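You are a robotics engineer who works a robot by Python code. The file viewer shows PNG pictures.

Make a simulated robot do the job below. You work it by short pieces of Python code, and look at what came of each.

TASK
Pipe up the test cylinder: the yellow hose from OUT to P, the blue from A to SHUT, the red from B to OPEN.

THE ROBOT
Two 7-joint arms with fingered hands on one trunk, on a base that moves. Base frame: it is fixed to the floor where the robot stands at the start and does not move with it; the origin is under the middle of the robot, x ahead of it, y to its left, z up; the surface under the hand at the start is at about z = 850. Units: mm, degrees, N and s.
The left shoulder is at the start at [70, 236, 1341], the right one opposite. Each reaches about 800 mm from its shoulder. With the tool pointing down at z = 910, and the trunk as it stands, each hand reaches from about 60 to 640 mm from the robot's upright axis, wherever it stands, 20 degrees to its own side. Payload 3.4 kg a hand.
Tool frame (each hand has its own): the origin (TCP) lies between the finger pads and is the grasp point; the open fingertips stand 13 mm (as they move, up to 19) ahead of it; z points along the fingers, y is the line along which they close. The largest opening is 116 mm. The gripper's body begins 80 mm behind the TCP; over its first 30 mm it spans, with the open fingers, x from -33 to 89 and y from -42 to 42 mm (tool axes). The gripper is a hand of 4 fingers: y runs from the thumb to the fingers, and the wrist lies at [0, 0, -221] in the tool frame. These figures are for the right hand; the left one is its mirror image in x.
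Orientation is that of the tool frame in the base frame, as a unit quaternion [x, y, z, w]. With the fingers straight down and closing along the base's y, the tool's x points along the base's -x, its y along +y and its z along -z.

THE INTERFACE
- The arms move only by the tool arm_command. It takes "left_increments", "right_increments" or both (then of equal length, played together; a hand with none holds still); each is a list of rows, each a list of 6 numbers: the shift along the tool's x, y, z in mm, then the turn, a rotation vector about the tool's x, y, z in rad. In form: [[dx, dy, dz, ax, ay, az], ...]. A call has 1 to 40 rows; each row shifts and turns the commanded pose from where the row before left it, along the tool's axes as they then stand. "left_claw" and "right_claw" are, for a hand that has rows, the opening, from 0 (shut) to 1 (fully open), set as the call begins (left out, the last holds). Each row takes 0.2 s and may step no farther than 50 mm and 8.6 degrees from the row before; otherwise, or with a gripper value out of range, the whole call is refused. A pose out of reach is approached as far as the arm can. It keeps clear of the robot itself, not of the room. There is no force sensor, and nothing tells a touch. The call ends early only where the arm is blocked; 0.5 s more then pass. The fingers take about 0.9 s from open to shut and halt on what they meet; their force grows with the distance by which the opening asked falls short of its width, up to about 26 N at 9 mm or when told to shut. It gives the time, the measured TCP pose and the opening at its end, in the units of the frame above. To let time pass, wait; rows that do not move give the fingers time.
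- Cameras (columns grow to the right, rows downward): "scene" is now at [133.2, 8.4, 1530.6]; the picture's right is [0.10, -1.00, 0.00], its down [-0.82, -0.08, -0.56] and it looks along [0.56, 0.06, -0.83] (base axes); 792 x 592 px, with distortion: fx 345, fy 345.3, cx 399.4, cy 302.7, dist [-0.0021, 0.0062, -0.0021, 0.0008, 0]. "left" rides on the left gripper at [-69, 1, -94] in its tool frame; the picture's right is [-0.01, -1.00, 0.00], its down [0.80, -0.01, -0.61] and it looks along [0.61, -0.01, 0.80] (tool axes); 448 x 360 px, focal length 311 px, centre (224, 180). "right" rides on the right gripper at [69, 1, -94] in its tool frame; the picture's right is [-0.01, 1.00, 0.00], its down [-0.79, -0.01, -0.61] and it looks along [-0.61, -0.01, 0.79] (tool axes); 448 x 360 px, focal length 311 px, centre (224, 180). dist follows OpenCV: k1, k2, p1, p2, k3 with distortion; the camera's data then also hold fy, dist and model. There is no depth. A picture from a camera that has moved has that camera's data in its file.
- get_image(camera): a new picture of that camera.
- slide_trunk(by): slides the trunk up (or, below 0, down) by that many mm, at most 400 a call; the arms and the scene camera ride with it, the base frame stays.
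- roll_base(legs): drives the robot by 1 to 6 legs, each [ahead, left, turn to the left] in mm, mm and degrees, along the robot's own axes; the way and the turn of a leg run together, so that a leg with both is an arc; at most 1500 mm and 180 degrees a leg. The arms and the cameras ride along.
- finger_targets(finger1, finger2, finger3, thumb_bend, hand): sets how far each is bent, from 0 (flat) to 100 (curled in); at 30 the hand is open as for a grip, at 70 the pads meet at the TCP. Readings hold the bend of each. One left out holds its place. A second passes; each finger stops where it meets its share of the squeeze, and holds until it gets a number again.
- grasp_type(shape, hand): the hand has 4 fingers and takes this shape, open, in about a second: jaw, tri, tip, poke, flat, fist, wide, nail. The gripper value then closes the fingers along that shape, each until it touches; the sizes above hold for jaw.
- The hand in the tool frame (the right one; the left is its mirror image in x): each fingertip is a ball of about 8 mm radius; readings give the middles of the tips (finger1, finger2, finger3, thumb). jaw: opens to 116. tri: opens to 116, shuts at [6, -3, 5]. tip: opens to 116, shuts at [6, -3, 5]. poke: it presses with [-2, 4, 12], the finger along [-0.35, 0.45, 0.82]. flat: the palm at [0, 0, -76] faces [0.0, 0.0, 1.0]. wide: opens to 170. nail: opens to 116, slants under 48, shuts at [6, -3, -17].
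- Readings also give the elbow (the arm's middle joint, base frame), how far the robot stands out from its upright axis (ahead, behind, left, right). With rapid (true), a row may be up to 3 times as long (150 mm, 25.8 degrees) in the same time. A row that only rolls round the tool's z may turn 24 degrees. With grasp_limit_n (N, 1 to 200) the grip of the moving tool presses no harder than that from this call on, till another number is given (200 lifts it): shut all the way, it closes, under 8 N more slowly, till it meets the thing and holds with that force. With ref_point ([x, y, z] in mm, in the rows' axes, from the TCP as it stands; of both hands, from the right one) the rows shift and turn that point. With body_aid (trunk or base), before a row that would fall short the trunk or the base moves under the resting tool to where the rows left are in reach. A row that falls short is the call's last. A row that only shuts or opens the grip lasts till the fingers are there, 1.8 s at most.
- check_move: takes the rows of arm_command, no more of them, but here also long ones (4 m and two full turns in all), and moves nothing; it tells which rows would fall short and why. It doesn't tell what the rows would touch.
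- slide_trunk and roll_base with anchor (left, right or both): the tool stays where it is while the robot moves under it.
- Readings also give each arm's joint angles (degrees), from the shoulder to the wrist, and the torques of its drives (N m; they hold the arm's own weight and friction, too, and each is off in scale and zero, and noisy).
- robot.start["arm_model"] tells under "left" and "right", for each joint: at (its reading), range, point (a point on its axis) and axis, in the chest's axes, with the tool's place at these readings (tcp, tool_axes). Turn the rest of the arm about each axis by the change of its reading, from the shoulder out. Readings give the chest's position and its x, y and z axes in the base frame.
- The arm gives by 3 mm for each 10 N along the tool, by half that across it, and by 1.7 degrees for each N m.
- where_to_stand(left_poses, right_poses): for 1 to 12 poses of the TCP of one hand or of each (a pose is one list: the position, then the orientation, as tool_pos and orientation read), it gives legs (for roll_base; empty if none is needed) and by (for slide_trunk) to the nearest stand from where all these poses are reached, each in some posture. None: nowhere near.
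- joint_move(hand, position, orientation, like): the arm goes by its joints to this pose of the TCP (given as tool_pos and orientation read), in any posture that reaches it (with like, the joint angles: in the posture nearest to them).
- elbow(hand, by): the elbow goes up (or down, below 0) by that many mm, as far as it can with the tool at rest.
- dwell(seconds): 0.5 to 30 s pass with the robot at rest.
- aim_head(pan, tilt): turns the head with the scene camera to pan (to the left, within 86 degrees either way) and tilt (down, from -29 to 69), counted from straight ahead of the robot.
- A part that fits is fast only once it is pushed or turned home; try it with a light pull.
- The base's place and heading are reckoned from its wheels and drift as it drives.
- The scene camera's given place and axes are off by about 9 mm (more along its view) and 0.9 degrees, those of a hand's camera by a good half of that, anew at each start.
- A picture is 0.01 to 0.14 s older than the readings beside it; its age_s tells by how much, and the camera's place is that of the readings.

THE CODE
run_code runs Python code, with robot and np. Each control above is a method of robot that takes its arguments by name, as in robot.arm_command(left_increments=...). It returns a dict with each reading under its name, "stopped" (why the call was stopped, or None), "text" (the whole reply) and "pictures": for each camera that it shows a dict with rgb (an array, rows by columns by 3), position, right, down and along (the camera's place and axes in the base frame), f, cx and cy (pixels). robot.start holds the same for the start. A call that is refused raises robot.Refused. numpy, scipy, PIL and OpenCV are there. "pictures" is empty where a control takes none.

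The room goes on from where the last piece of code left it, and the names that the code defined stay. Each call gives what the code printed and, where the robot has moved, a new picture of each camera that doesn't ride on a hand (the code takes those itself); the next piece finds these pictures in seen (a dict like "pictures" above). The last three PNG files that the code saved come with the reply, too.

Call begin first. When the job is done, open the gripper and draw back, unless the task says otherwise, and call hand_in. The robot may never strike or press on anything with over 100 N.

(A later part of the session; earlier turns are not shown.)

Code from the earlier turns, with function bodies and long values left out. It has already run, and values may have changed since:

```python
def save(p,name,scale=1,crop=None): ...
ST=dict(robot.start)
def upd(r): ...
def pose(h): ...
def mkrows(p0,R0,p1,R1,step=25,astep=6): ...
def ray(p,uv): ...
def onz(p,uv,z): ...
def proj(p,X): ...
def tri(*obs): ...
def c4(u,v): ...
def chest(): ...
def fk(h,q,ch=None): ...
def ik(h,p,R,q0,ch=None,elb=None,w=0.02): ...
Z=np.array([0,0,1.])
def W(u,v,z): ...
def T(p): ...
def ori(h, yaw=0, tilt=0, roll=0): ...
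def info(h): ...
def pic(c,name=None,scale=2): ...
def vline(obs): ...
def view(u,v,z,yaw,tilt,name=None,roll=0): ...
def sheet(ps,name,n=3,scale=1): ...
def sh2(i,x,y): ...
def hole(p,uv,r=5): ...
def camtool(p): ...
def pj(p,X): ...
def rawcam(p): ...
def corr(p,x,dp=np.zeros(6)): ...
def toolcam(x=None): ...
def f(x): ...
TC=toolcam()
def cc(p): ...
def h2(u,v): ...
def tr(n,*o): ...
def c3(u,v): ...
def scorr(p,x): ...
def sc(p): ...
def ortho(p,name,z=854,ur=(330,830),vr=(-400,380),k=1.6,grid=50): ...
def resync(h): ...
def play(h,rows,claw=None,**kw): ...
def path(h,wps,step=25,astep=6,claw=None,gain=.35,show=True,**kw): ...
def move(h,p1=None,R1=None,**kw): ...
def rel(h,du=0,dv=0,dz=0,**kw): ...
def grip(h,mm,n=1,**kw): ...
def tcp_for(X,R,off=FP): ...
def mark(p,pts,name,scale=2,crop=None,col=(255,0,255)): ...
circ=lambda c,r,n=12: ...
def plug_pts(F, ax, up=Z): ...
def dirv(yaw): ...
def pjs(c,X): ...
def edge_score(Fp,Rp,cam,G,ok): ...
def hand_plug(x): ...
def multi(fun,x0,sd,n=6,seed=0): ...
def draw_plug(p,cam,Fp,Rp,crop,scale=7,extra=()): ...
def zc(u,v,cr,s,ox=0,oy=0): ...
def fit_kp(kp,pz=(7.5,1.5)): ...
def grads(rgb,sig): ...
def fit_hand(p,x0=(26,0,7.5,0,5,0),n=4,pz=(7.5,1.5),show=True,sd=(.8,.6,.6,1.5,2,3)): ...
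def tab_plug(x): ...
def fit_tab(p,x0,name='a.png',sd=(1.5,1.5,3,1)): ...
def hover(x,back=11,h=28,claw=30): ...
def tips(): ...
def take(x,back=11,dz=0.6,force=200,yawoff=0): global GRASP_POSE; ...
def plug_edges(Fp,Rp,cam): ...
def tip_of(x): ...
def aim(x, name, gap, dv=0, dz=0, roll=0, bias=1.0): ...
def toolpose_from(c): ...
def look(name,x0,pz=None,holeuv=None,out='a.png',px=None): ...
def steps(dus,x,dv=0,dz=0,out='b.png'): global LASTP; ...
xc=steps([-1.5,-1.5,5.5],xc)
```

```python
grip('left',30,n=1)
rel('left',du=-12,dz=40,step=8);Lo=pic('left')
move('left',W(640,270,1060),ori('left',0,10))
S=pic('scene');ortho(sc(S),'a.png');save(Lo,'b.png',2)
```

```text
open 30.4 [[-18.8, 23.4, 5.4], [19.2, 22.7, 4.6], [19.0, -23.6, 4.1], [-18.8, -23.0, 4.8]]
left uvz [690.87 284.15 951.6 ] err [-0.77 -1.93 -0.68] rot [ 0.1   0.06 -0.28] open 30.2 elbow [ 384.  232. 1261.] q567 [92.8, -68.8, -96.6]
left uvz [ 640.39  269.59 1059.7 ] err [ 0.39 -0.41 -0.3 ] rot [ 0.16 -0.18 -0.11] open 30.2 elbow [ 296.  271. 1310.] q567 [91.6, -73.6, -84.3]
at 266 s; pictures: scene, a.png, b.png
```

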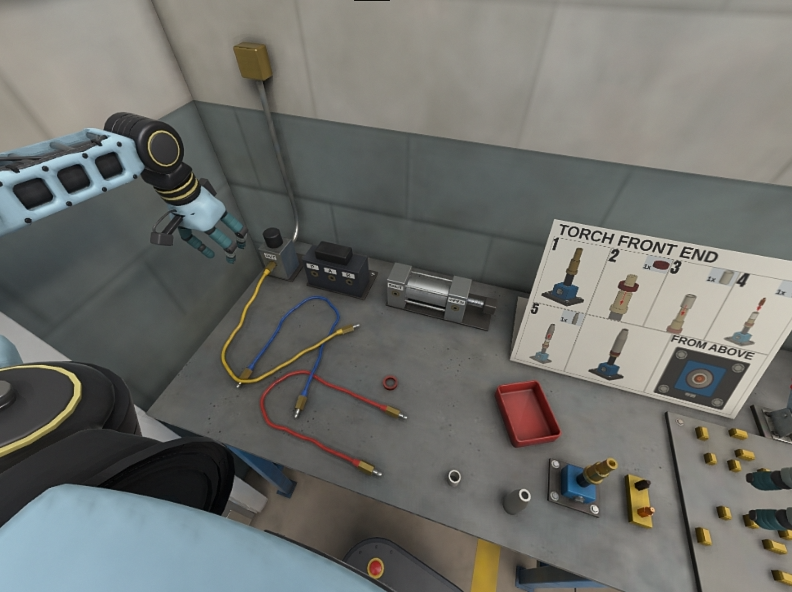

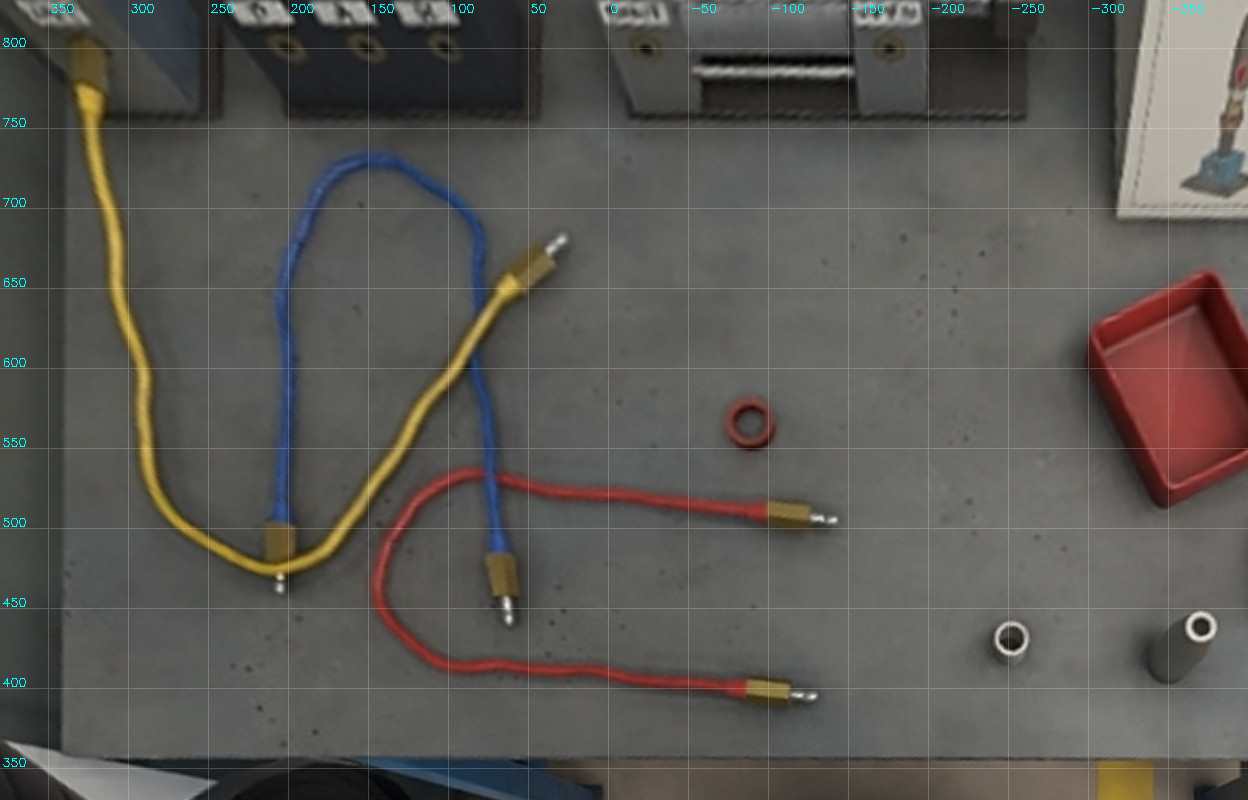

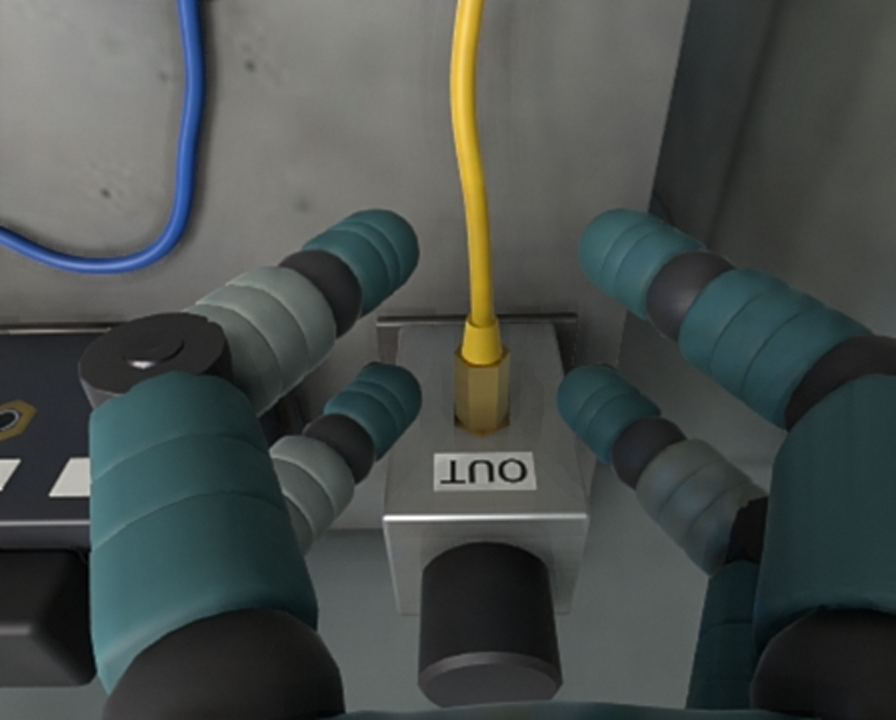

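```python
R=ori('left',-34,0)
move('left',tcp_for(W(577,111,900),R),R,claw=20/116)
p=pic('left');ortho(cc(p),'a.png',z=856,ur=(490,700),vr=(10,200),k=4,grid=10);save(p,'b.png',2)
```

```text
left uvz [559.54 121.24 905.3 ] err [-1.71 -0.38  0.8 ] rot [-0.05 -0.11 -0.14] open 20.3 elbow [ 335.  259. 1279.] q567 [76.7, -60.7, -86.6]
at 268 s; pictures: scene, a.png, b.png
```

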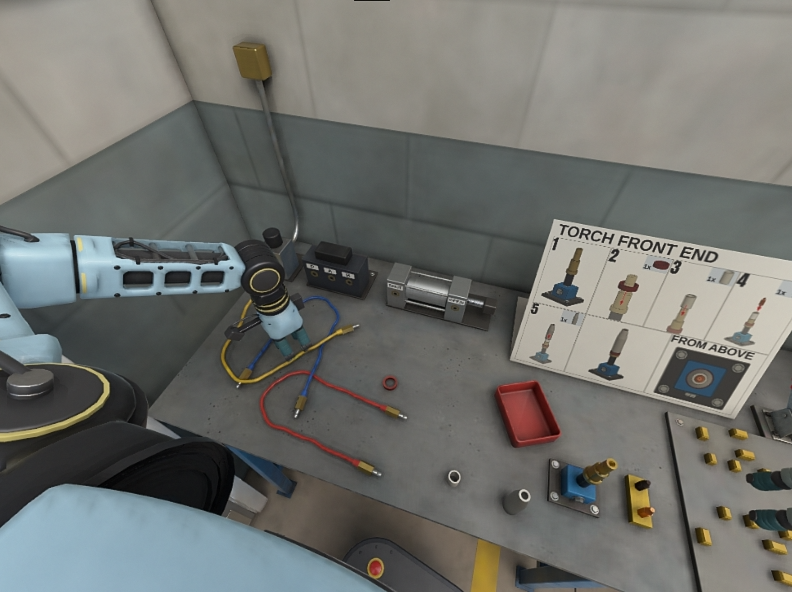

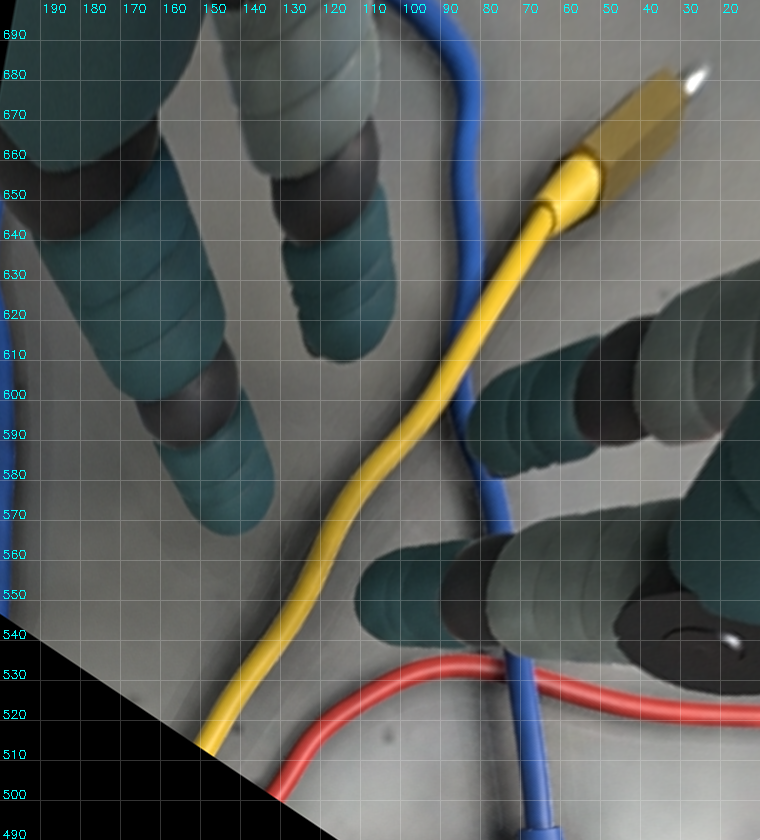

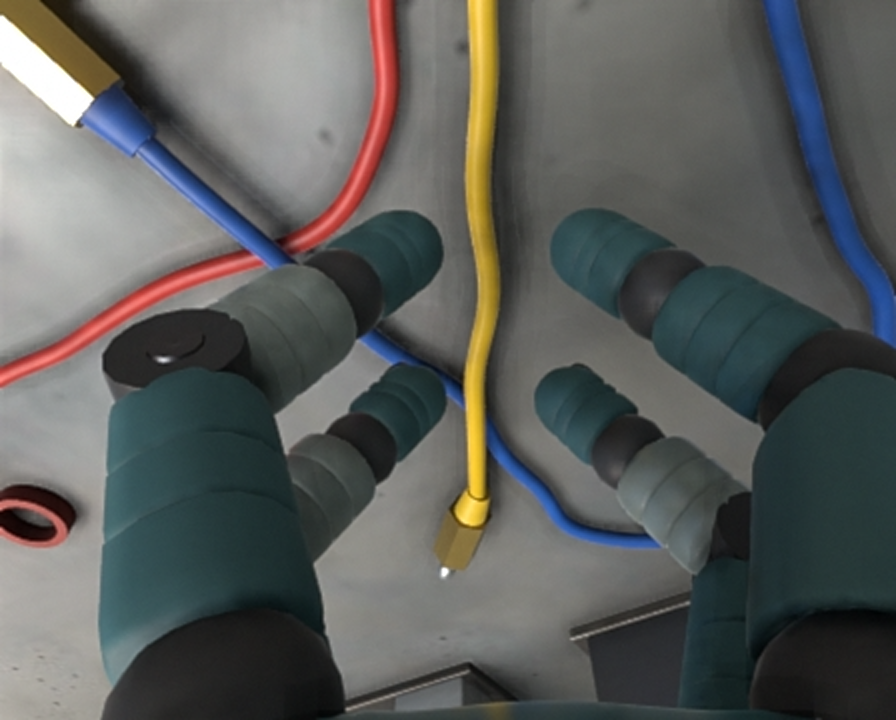

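```python
R=ori('left',-29,0)
move('left',tcp_for(W(576,111.5,868),R),R,step=10,claw=19/116,gain=0)
move('left',tcp_for(W(576,111.5,858.3),R),R,step=3,gain=0);p1=pic('left')
grip('left',0,n=1,grasp_limit_n=10);grip('left',0,n=3,grasp_limit_n=18)
rel('left',dz=15,step=4,show=False);print(tips())
rel('left',dz=85,du=15,step=8);print(tips());p2=pic('left')
move('left',W(600,142,965),ori('left',-5,0),step=8,astep=4);p3=pic('left');print(tips())
sheet([p1,p2,p3],'a.png',3)
S=pic('scene');save(S,'b.png',4,(200,230,420,430))
```

```text
left uvz [558.68 121.54 872.8 ] err [-0.7   0.82  0.3 ] rot [-0.21  0.08 -0.26] open 18.9 elbow [ 346.  253. 1266.] q567 [74.8, -56.8, -81.2]
left uvz [560.24 119.34 862.9 ] err [ 0.86 -1.37  0.1 ] rot [ 0.07 -0.15 -0.26] open 19.0 elbow [ 343.  247. 1261.] q567 [74.2, -55.8, -81.0]
open 0.0 [[-19.1, 10.1, 4.3], [19.1, 10.4, 4.9], [18.3, -10.2, 6.1], [-18.6, -10.1, 5.3]]
open 0.0 [[-18.8, 9.4, 6.1], [19.6, 9.3, 5.9], [19.1, -9.0, 6.2], [-19.0, -8.9, 6.3]]
[[-18.8, 9.4, 6.1], [19.6, 9.3, 5.9], [19.1, -9.0, 6.2], [-19.0, -8.9, 6.3]]
left uvz [576.45 120.34 959.3 ] err [ 2.07 -0.37 -3.5 ] rot [ 0.04  0.11 -0.13] open 0.0 elbow [ 327.  260. 1288.] q567 [81.7, -69.9, -83.8]
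[[-18.8, 9.4, 6.1], [19.6, 9.3, 5.9], [19.1, -9.0, 6.2], [-19.0, -8.9, 6.3]]
left uvz [601.08 143.02 964.6 ] err [ 1.08  1.02 -0.4 ] rot [-0.02 -0.11 -0.13] open 0.0 elbow [ 336.  259. 1285.] q567 [83.8, -71.3, -65.7]
[[-18.8, 9.4, 6.1], [19.6, 9.3, 5.9], [19.1, -9.0, 6.2], [-19.0, -8.9, 6.3]]
at 279 s; pictures: scene, a.png, b.png
```

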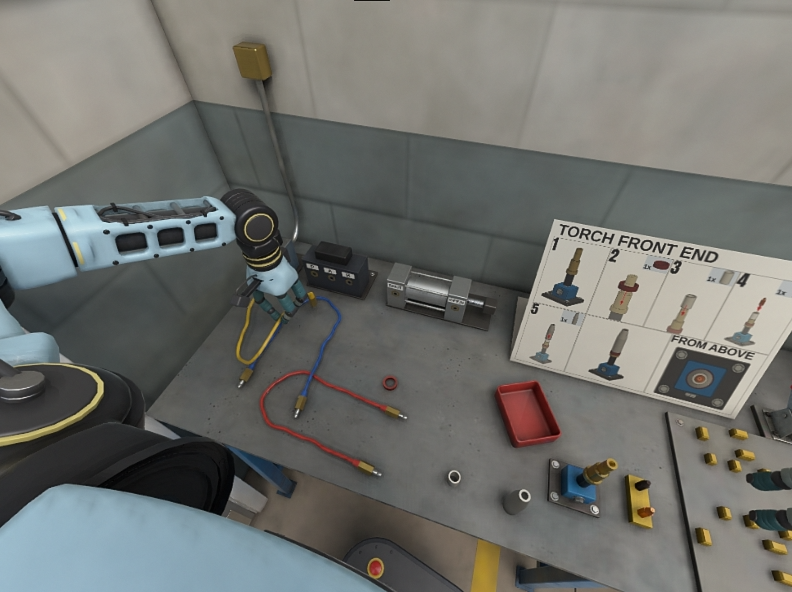

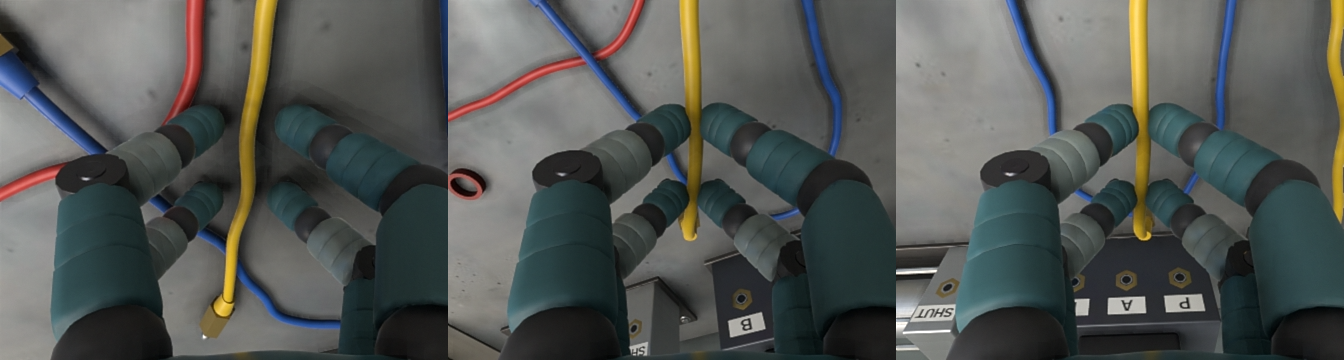

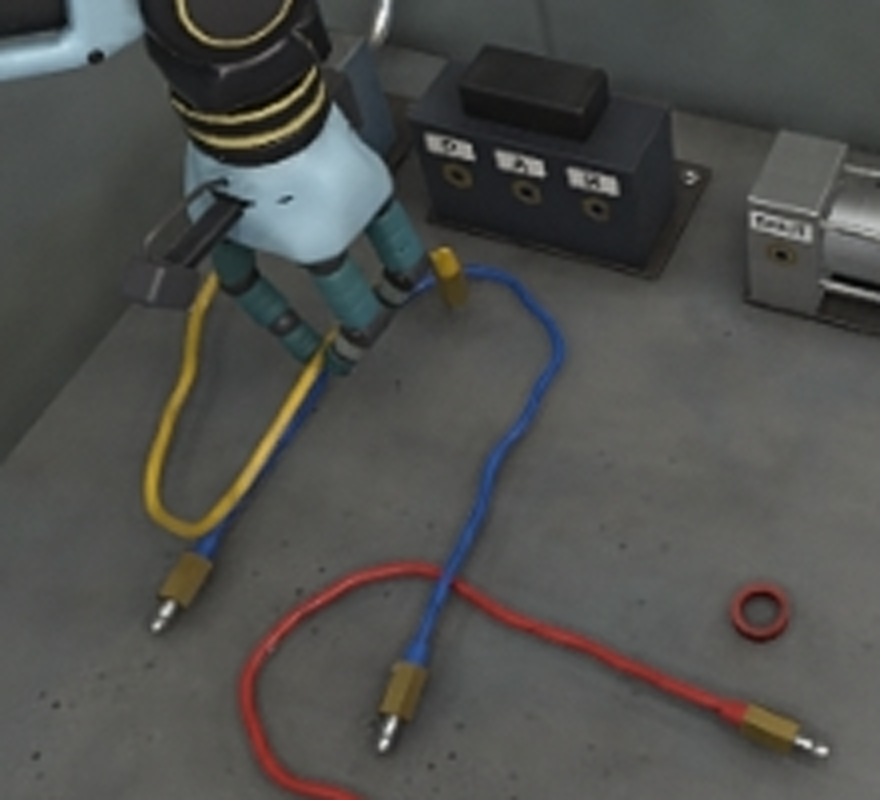

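```python
path('left',[(W(602,143,940),None),(W(580,143,900),None),(W(556,143,866),None)],step=7,gain=0)
p1=pic('left')
grip('left',24,n=1)
rel('left',dz=35,step=10)
move('left',tcp_for(W(645,140,900),ori('left',-5,0)),ori('left',-5,0),claw=30/116)
p=pic('left');ortho(cc(p),'a.png',z=857,ur=(590,740),vr=(70,220),k=5,grid=10);sheet([p1,p],'b.png',2,1.4)
```

```text
left uvz [556.42 141.71 866.4 ] err [ 0.42 -1.29  0.4 ] rot [-0.03 -0.19 -0.08] open 0.0 elbow [ 334.  259. 1269.] q567 [76.0, -54.5, -60.8]
open 26.1 [[-19.1, 21.1, 4.8], [19.0, 21.3, 4.8], [19.0, -20.3, 3.7], [-19.8, -20.7, 5.0]]
left uvz [556.86 141.82 898.4 ] err [ 0.86 -1.18 -2.6 ] rot [-0.01 -0.07 -0.08] open 25.4 elbow [ 328.  260. 1283.] q567 [78.2, -58.6, -61.3]
left uvz [627.18 142.42 904.4 ] err [ 1.1   0.76 -0.1 ] rot [-0.13 -0.1  -0.13] open 30.9 elbow [ 367.  242. 1256.] q567 [81.0, -66.0, -68.2]
at 286 s; pictures: scene, a.png, b.png
```

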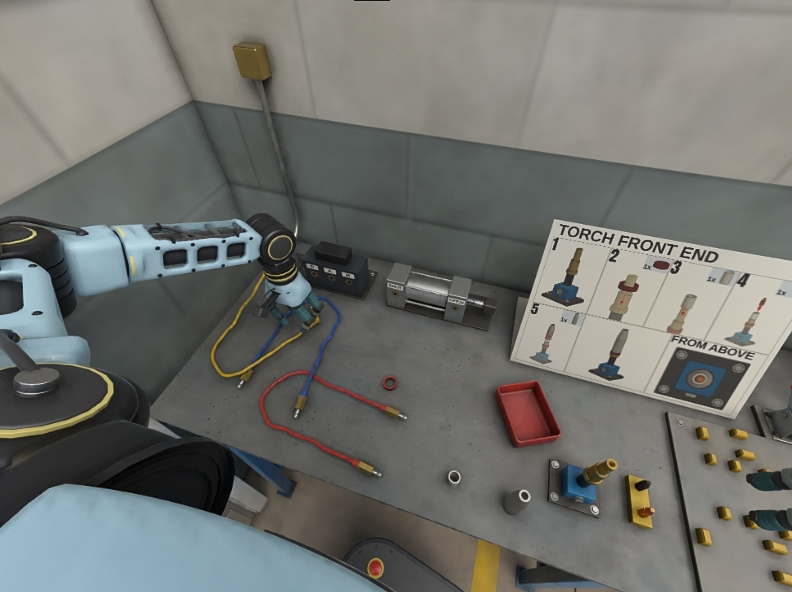

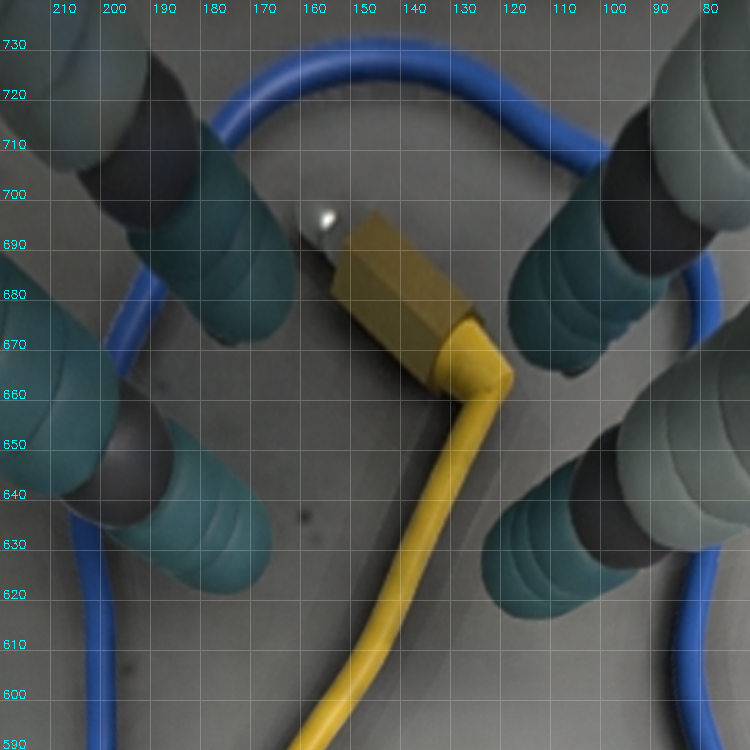

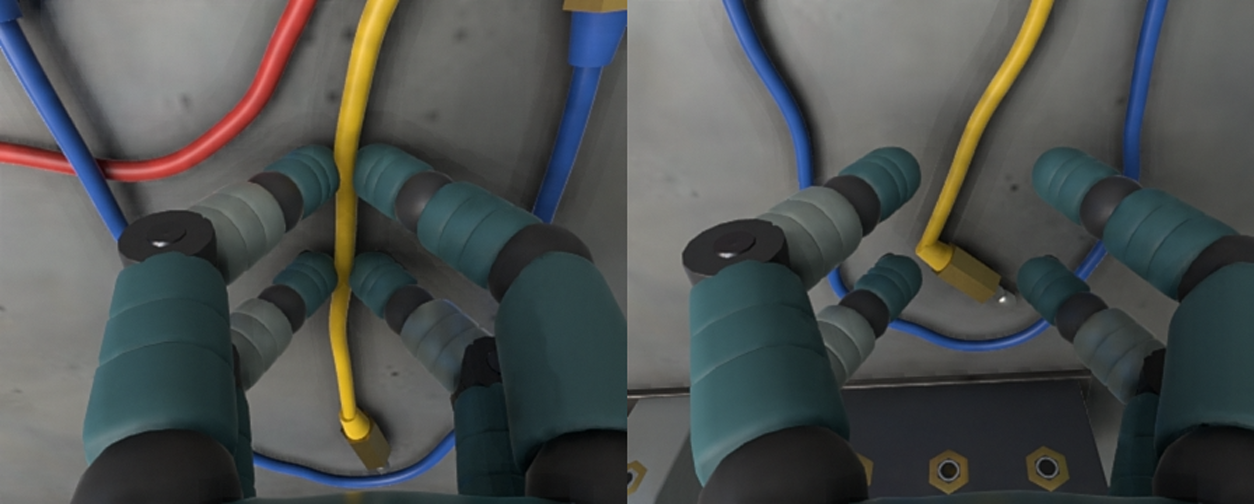

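```python
rel('left',dz=30,du=-15)
def fing(rear=None,front=None):
    a={}
    if rear is not None:a.update(finger1=rear,thumb_bend=rear)
    if front is not None:a.update(finger2=front,finger3=front)
    upd(robot.finger_targets(hand='left',**a));print('bend',ST['left_bend'],tips())
for f_ in(0,12,22,40,52): fing(62,f_)
fing(62,10)
p=pic('left','a.png')
```

```text
left uvz [611.4  139.69 933.  ] err [-0.06 -2.23 -1.47] rot [ 0.03 -0.08  0.03] open 30.9 elbow [ 348.  252. 1268.] q567 [81.9, -68.3, -66.2]
bend [62.0, 32.0, 33.0, 62.0] [[-19.0, 20.1, 4.3], [18.1, 62.9, 1.9], [18.6, -61.2, 0.8], [-19.1, -20.1, 5.4]]
bend [62.0, 20.0, 26.0, 62.0] [[-19.0, 20.1, 4.3], [19.2, 75.2, -0.8], [18.5, -70.0, 0.3], [-19.1, -20.1, 5.4]]
bend [62.0, 21.0, 23.0, 62.0] [[-19.0, 20.1, 4.3], [18.9, 74.5, 0.9], [18.1, -73.1, 1.0], [-19.1, -20.1, 5.4]]
bend [62.0, 34.0, 36.0, 62.0] [[-19.0, 20.1, 4.3], [18.5, 61.1, 3.6], [19.3, -58.2, 5.7], [-19.1, -20.1, 5.4]]
bend [62.0, 51.0, 51.0, 62.0] [[-19.0, 20.1, 4.3], [18.9, 34.3, 4.6], [18.8, -34.6, 4.8], [-19.1, -20.1, 5.4]]
bend [62.0, 32.0, 32.0, 62.0] [[-19.0, 20.1, 4.3], [18.9, 63.3, 2.5], [18.7, -63.9, 2.6], [-19.1, -20.1, 5.4]]
at 295 s; pictures: scene, a.png
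```

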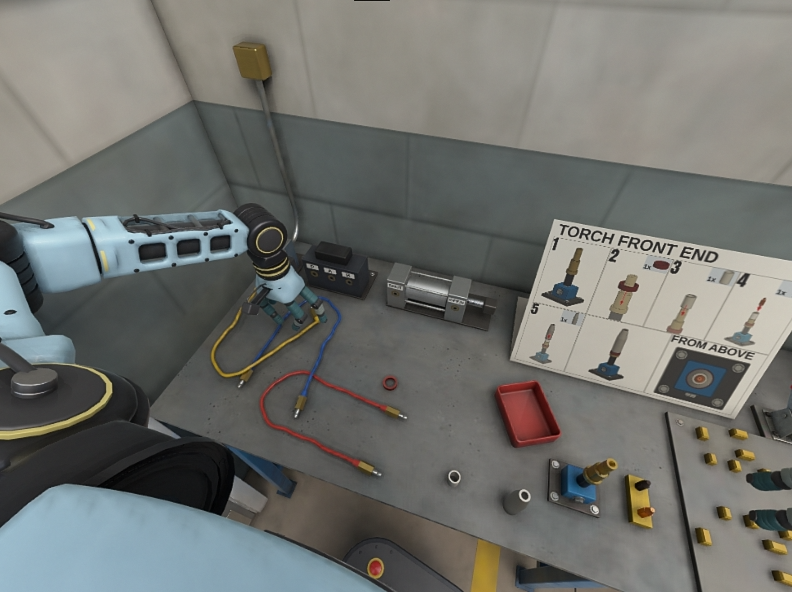

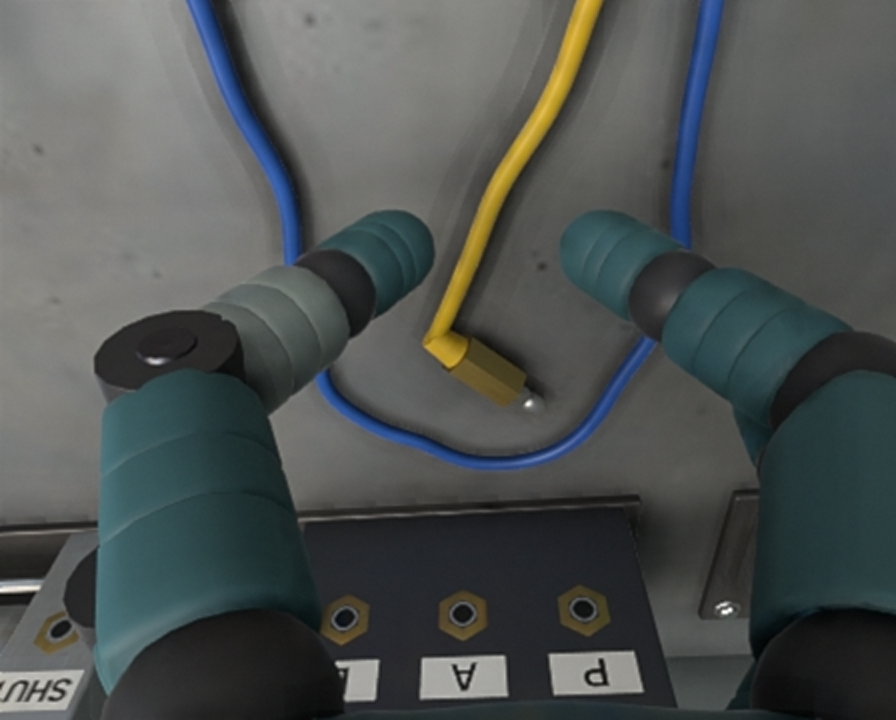

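```python
RP=np.array([-19,0,4.5])
fing(62,33)
R=ori('left',-24,0)
move('left',tcp_for(W(645,131,890),R,RP),R,step=12)
p=pic('left');ortho(cc(p),'a.png',z=857,ur=(610,735),vr=(70,195),k=7,grid=5)
xq=fit_tab(p,(669,129,44),'b.png')
```

```text
bend [62.0, 33.0, 33.0, 62.0] [[-19.0, 20.1, 4.3], [19.4, 61.7, 5.2], [18.8, -62.2, 5.5], [-19.1, -20.1, 5.4]]
left uvz [660.92 123.31 892.9 ] err [-1.43  0.04 -1.6 ] rot [0.   0.   0.06] open 24.0 elbow [ 395.  218. 1237.] q567 [80.3, -67.3, -88.0]
-165.3 [667.68 128.72  45.35   0.9 ]
-165.2 [667.21 128.95  44.05   1.41]
at 299 s; pictures: scene, a.png, b.png
```

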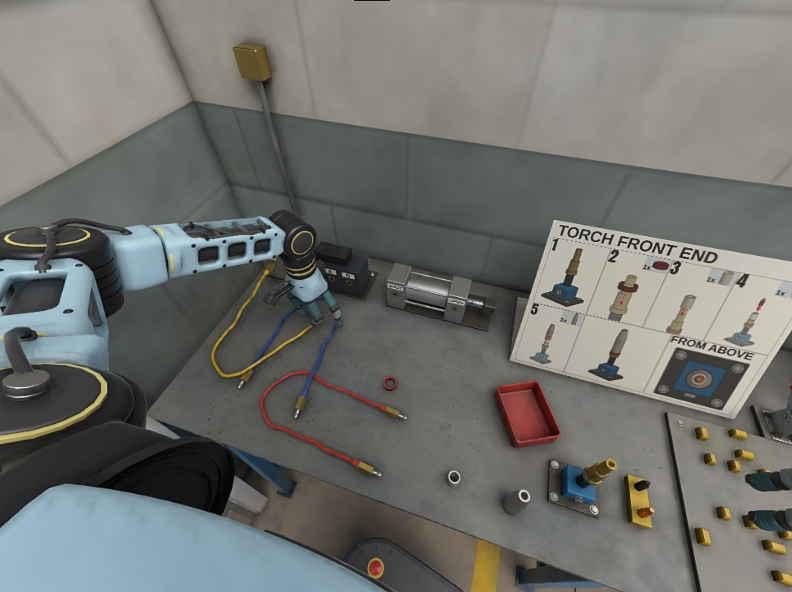

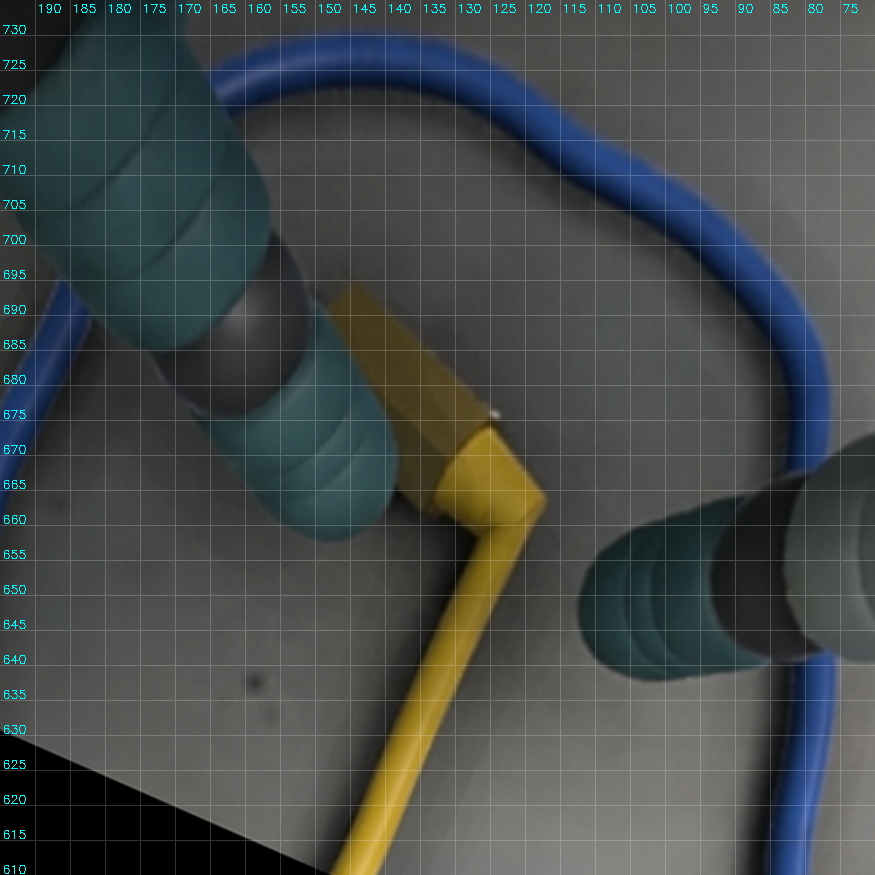

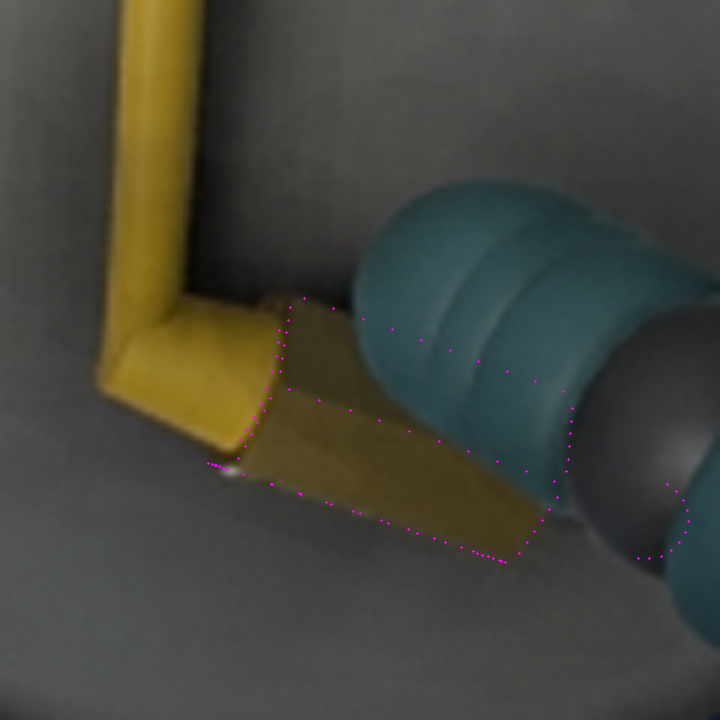

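```python
R=ori('left',-25,1);G=W(642.4,130.6,858.1)
move('left',tcp_for(G+[0,0,8],R,RP),R,step=8,gain=0)
move('left',tcp_for(G,R,RP),R,step=2,gain=0);p1=pic('left')
fing(85,None);fing(85,None);p2=pic('left')
rel('left',dz=12,step=3);print(tips());p3=pic('left')
move('left',tcp_for(W(630,138,895),R,RP),R,step=4,gain=0);p4=pic('left')
move('left',tcp_for(W(625,140,935),R,RP),R,step=5,gain=0);upd(robot.dwell(seconds=1));p5=pic('left');print(tips())
sheet([mark(p,[],None,2,(140,60,364,280)) for p in(p1,p2,p3,p4,p5)],'a.png',3)
S=pic('scene');save(S,'b.png',6,(240,250,380,390))
```

```text
left uvz [658.34 119.99 871.3 ] err [-1.21 -2.61  0.37] rot [ 0.13  0.04 -0.09] open 24.0 elbow [ 396.  217. 1228.] q567 [79.4, -63.5, -89.0]
left uvz [660.71 122.33 864.  ] err [ 1.16 -0.27  1.07] rot [0.13 0.04 0.02] open 24.3 elbow [ 399.  212. 1224.] q567 [79.4, -62.8, -89.5]
bend [68.0, 33.0, 33.0, 68.0] [[-19.5, 11.9, 2.7], [19.4, 61.7, 5.2], [18.8, -62.2, 5.5], [-18.6, -9.2, 3.2]]
bend [67.0, 33.0, 33.0, 72.0] [[-18.5, 12.9, 2.0], [19.4, 61.7, 5.2], [18.8, -62.2, 5.5], [-19.3, -6.4, 3.2]]
left uvz [659.96 122.19 873.9 ] err [ 0.41 -0.41 -1.03] rot [0.13 0.04 0.02] open 4.5 elbow [ 396.  218. 1230.] q567 [79.4, -64.0, -89.1]
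[[-19.0, 15.1, 2.0], [19.4, 61.7, 5.2], [18.8, -62.2, 5.5], [-19.3, -5.3, 3.5]]
left uvz [648.78 130.42 898.6 ] err [ 1.64  0.42 -1.23] rot [0.13 0.04 0.02] open 4.5 elbow [ 383.  229. 1245.] q567 [80.1, -65.9, -88.2]
left uvz [642.38 132.06 938.1 ] err [ 0.24  0.05 -1.73] rot [ 0.13  0.04 -0.09] open 4.5 elbow [ 369.  241. 1261.] q567 [81.4, -70.6, -87.4]
[[-19.0, 15.1, 2.0], [19.4, 61.7, 5.2], [18.8, -62.2, 5.5], [-19.3, -5.3, 3.5]]
at 310 s; pictures: scene, a.png, b.png
```

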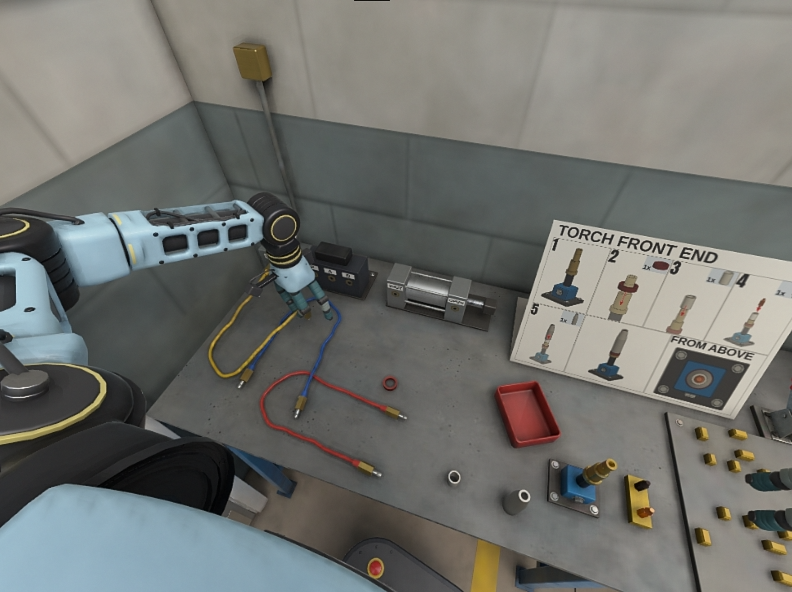

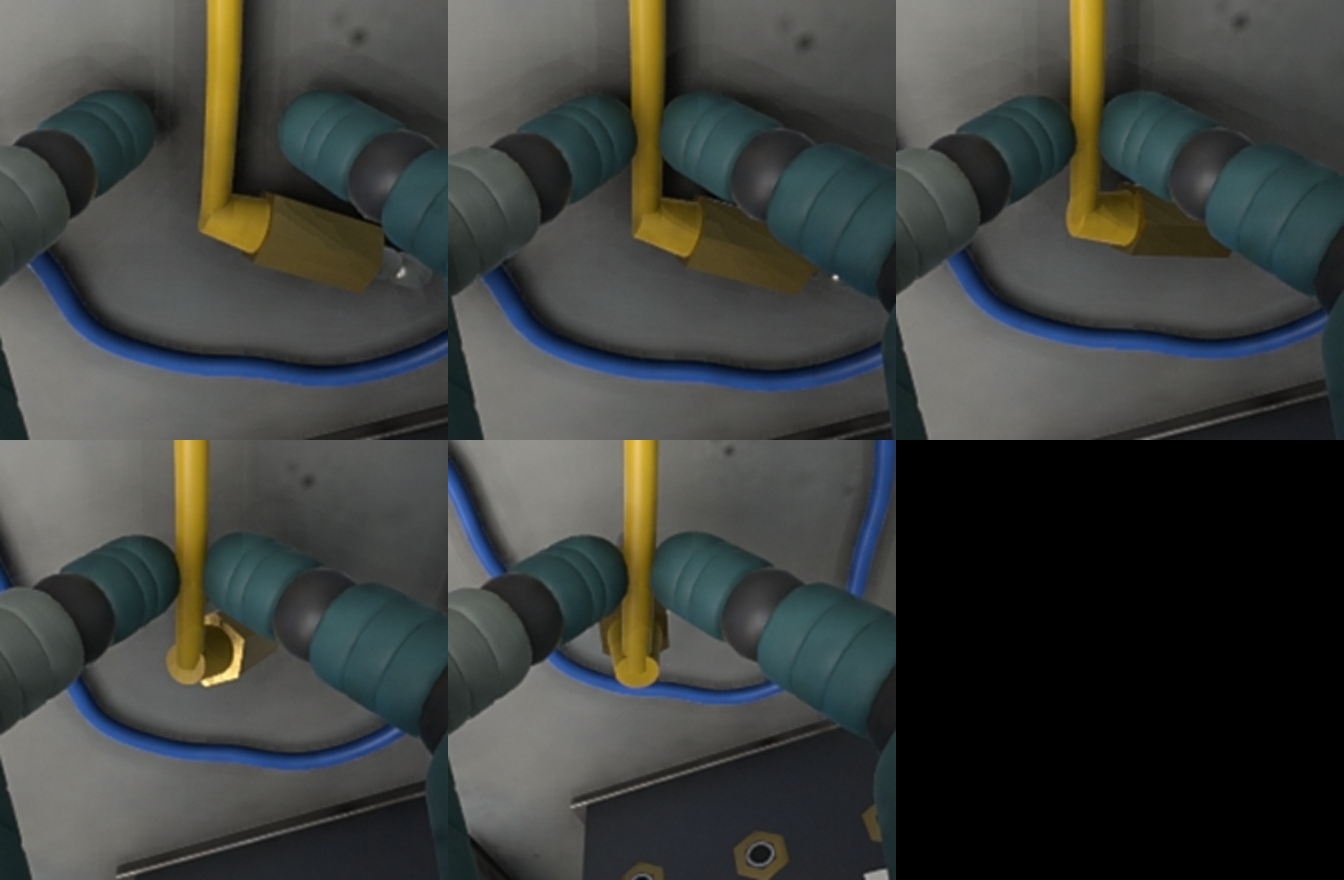

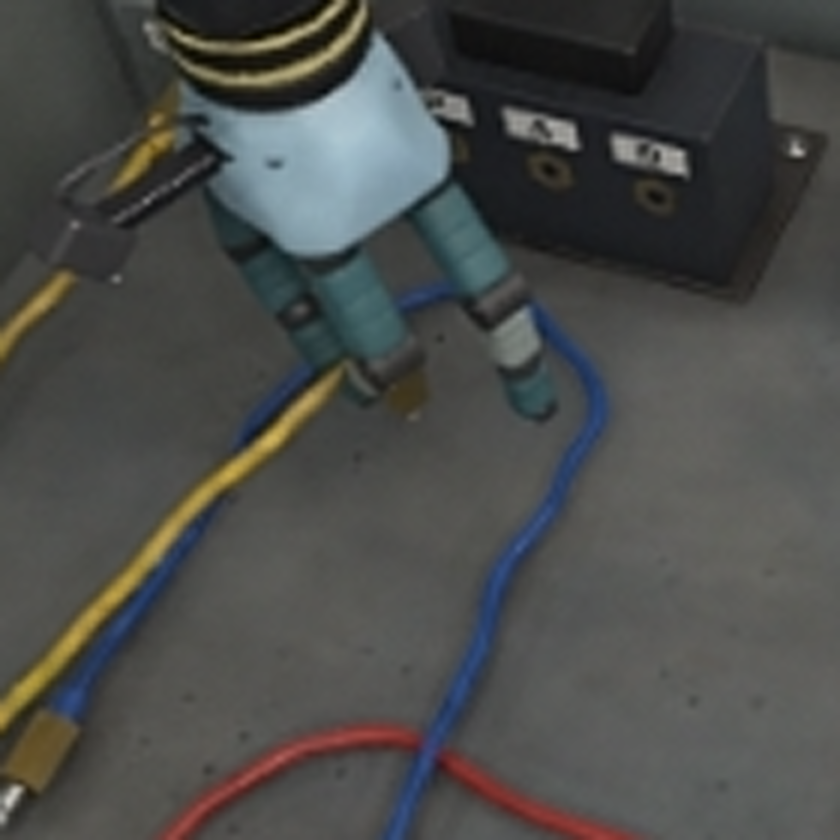

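```python
o,d=ray(TC,(234.3,174.8));HG=o+d*(1-o[0])/d[0];print('hinge in tool',HG)
def lay(nose,yaw,HG,pitches,tilts,step=4):
    wps=[]
    for ph,tl in zip(pitches,tilts):
        R=ori('left',yaw,tl);H=W(nose[0],nose[1],853.5)-48.5*np.cos(np.radians(ph))*dirv(yaw)+48.5*np.sin(np.radians(ph))*Z
        wps.append((tcp_for(H,R,HG),R))
    path('left',wps,step=step,astep=3,gain=0)
R=ori('left',0,0)
move('left',tcp_for(W(650,140,915),R,HG),R,step=5,astep=3,gain=0);upd(robot.dwell(seconds=1.5));p1=pic('left')
lay((650,140),0,HG,[90,75,60,45],[0,-3,-8,-15]);p2=pic('left')
lay((650,140),0,HG,[36,28],[-20,-26]);p3=pic('left');print(tips())
sheet([mark(p,[],None,3,(170,90,320,290)) for p in(p1,p2,p3)],'a.png',3);save(p3,'b.png',2)
```

```text
hinge in tool [1.   5.39 0.08]
left uvz [650.21 145.07 914.4 ] err [ 1.21 -0.32 -0.68] rot [ 0.    0.   -0.06] open 4.6 elbow [ 376.  235. 1251.] q567 [81.5, -69.0, -66.0]
left uvz [615.51 145.23 888.2 ] err [ 0.75 -0.16  0.07] rot [ 0.11 -0.1  -0.21] open 4.6 elbow [ 403.  212. 1234.] q567 [88.0, -79.6, -71.2]
left uvz [607.74 143.48 876.6 ] err [ 1.43 -1.91 -0.18] rot [-0.05 -0.19  0.03] open 4.6 elbow [ 431.  181. 1210.] q567 [90.6, -89.3, -77.8]
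[[-19.0, 15.1, 2.0], [19.4, 61.7, 5.2], [18.8, -62.2, 5.5], [-19.3, -5.3, 3.5]]
at 321 s; pictures: scene, a.png, b.png
```

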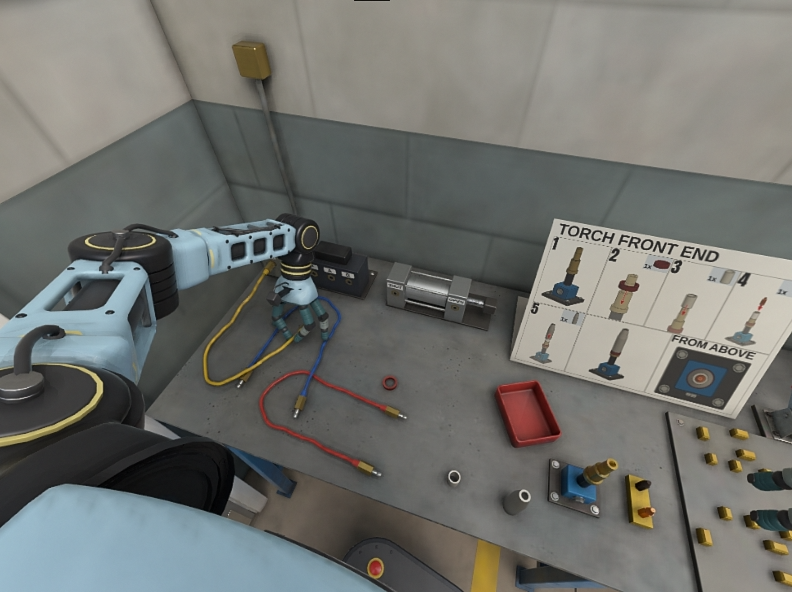

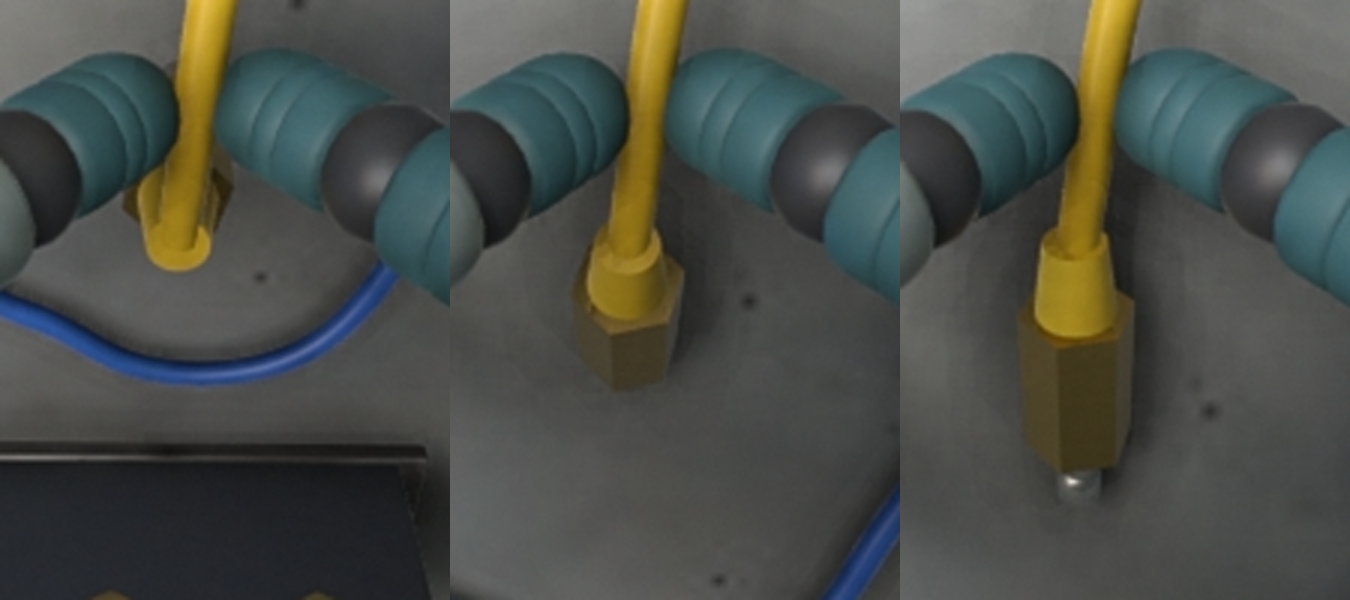

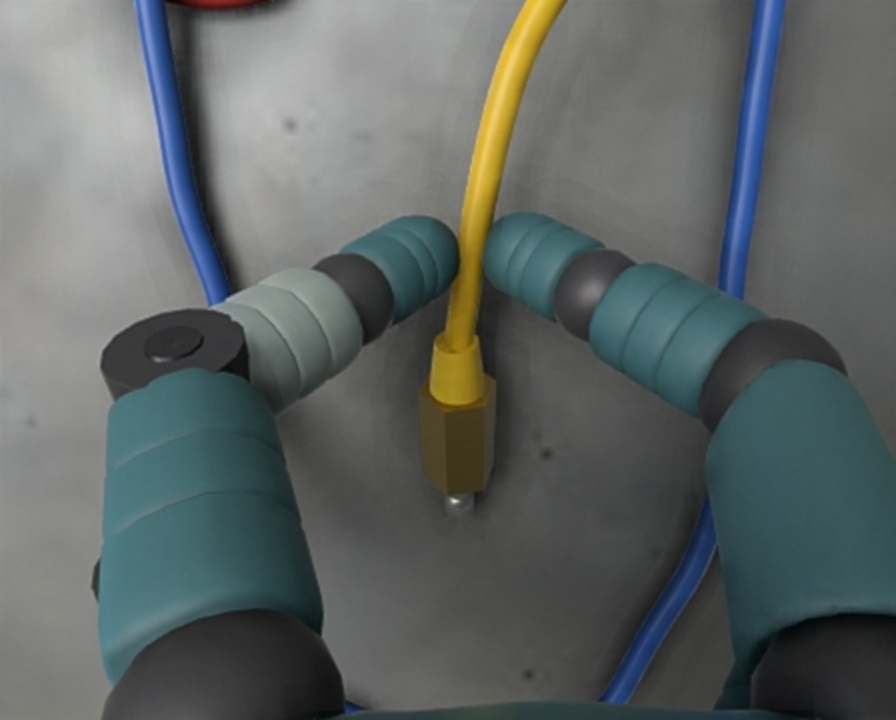

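```python
def fit_lean(p,x0,n=6,sd=(1.5,1,1.5,3,3,8)):
    GG=[grads(p['rgb'],s) for s in(1.3,.8)];tp,tR=toolpose_from(cc(p))
    def nz(x):
        F,Rp=hand_plug(x);return (tp+tR@(F+12.5*Rp[:,0]))[2]
    res=multi(lambda x,lv:-edge_score(*hand_plug(x),TC,*GG[lv])+.5*((nz(x)-853.5)/.7)**2,np.array(x0,float),np.array(sd),n)
    for f_,x in res[:3]:
        F,Rp=hand_plug(x);a=Rp[:,0];print(round(f_,1),x,'nose z %.1f'%nz(x),'hinge',F-36*a,'axis at x=19',F+a*(19-F[0])/a[0],'from F %.1f'%((F[0]-19)/a[0]))
    return res[0][1]
xl=fit_lean(p3,(12,7,2,0,-3,10))
cr=(190,160,270,270)
save(np.hstack([draw_plug(p3,TC,*hand_plug(xl),cr,7),mark(p3,[],None,7,cr)]),'a.png')
```

```text
-183.7 [ 11.2    7.71   0.92   1.43   0.12 -11.99] nose z 853.5 hinge [1.21 7.96 0.9 ] axis at x=19 [19.    7.52  0.94] from F 18.2
-183.7 [ 11.25   7.71   0.96   1.43   0.11 -12.02] nose z 853.5 hinge [1.25 7.96 0.94] axis at x=19 [19.    7.52  0.97] from F 18.2
-183.7 [ 11.24   7.71   0.96   1.43   0.11 -12.03] nose z 853.5 hinge [1.24 7.96 0.94] axis at x=19 [19.    7.52  0.98] from F 18.2
at 321 s; pictures: a.png
```

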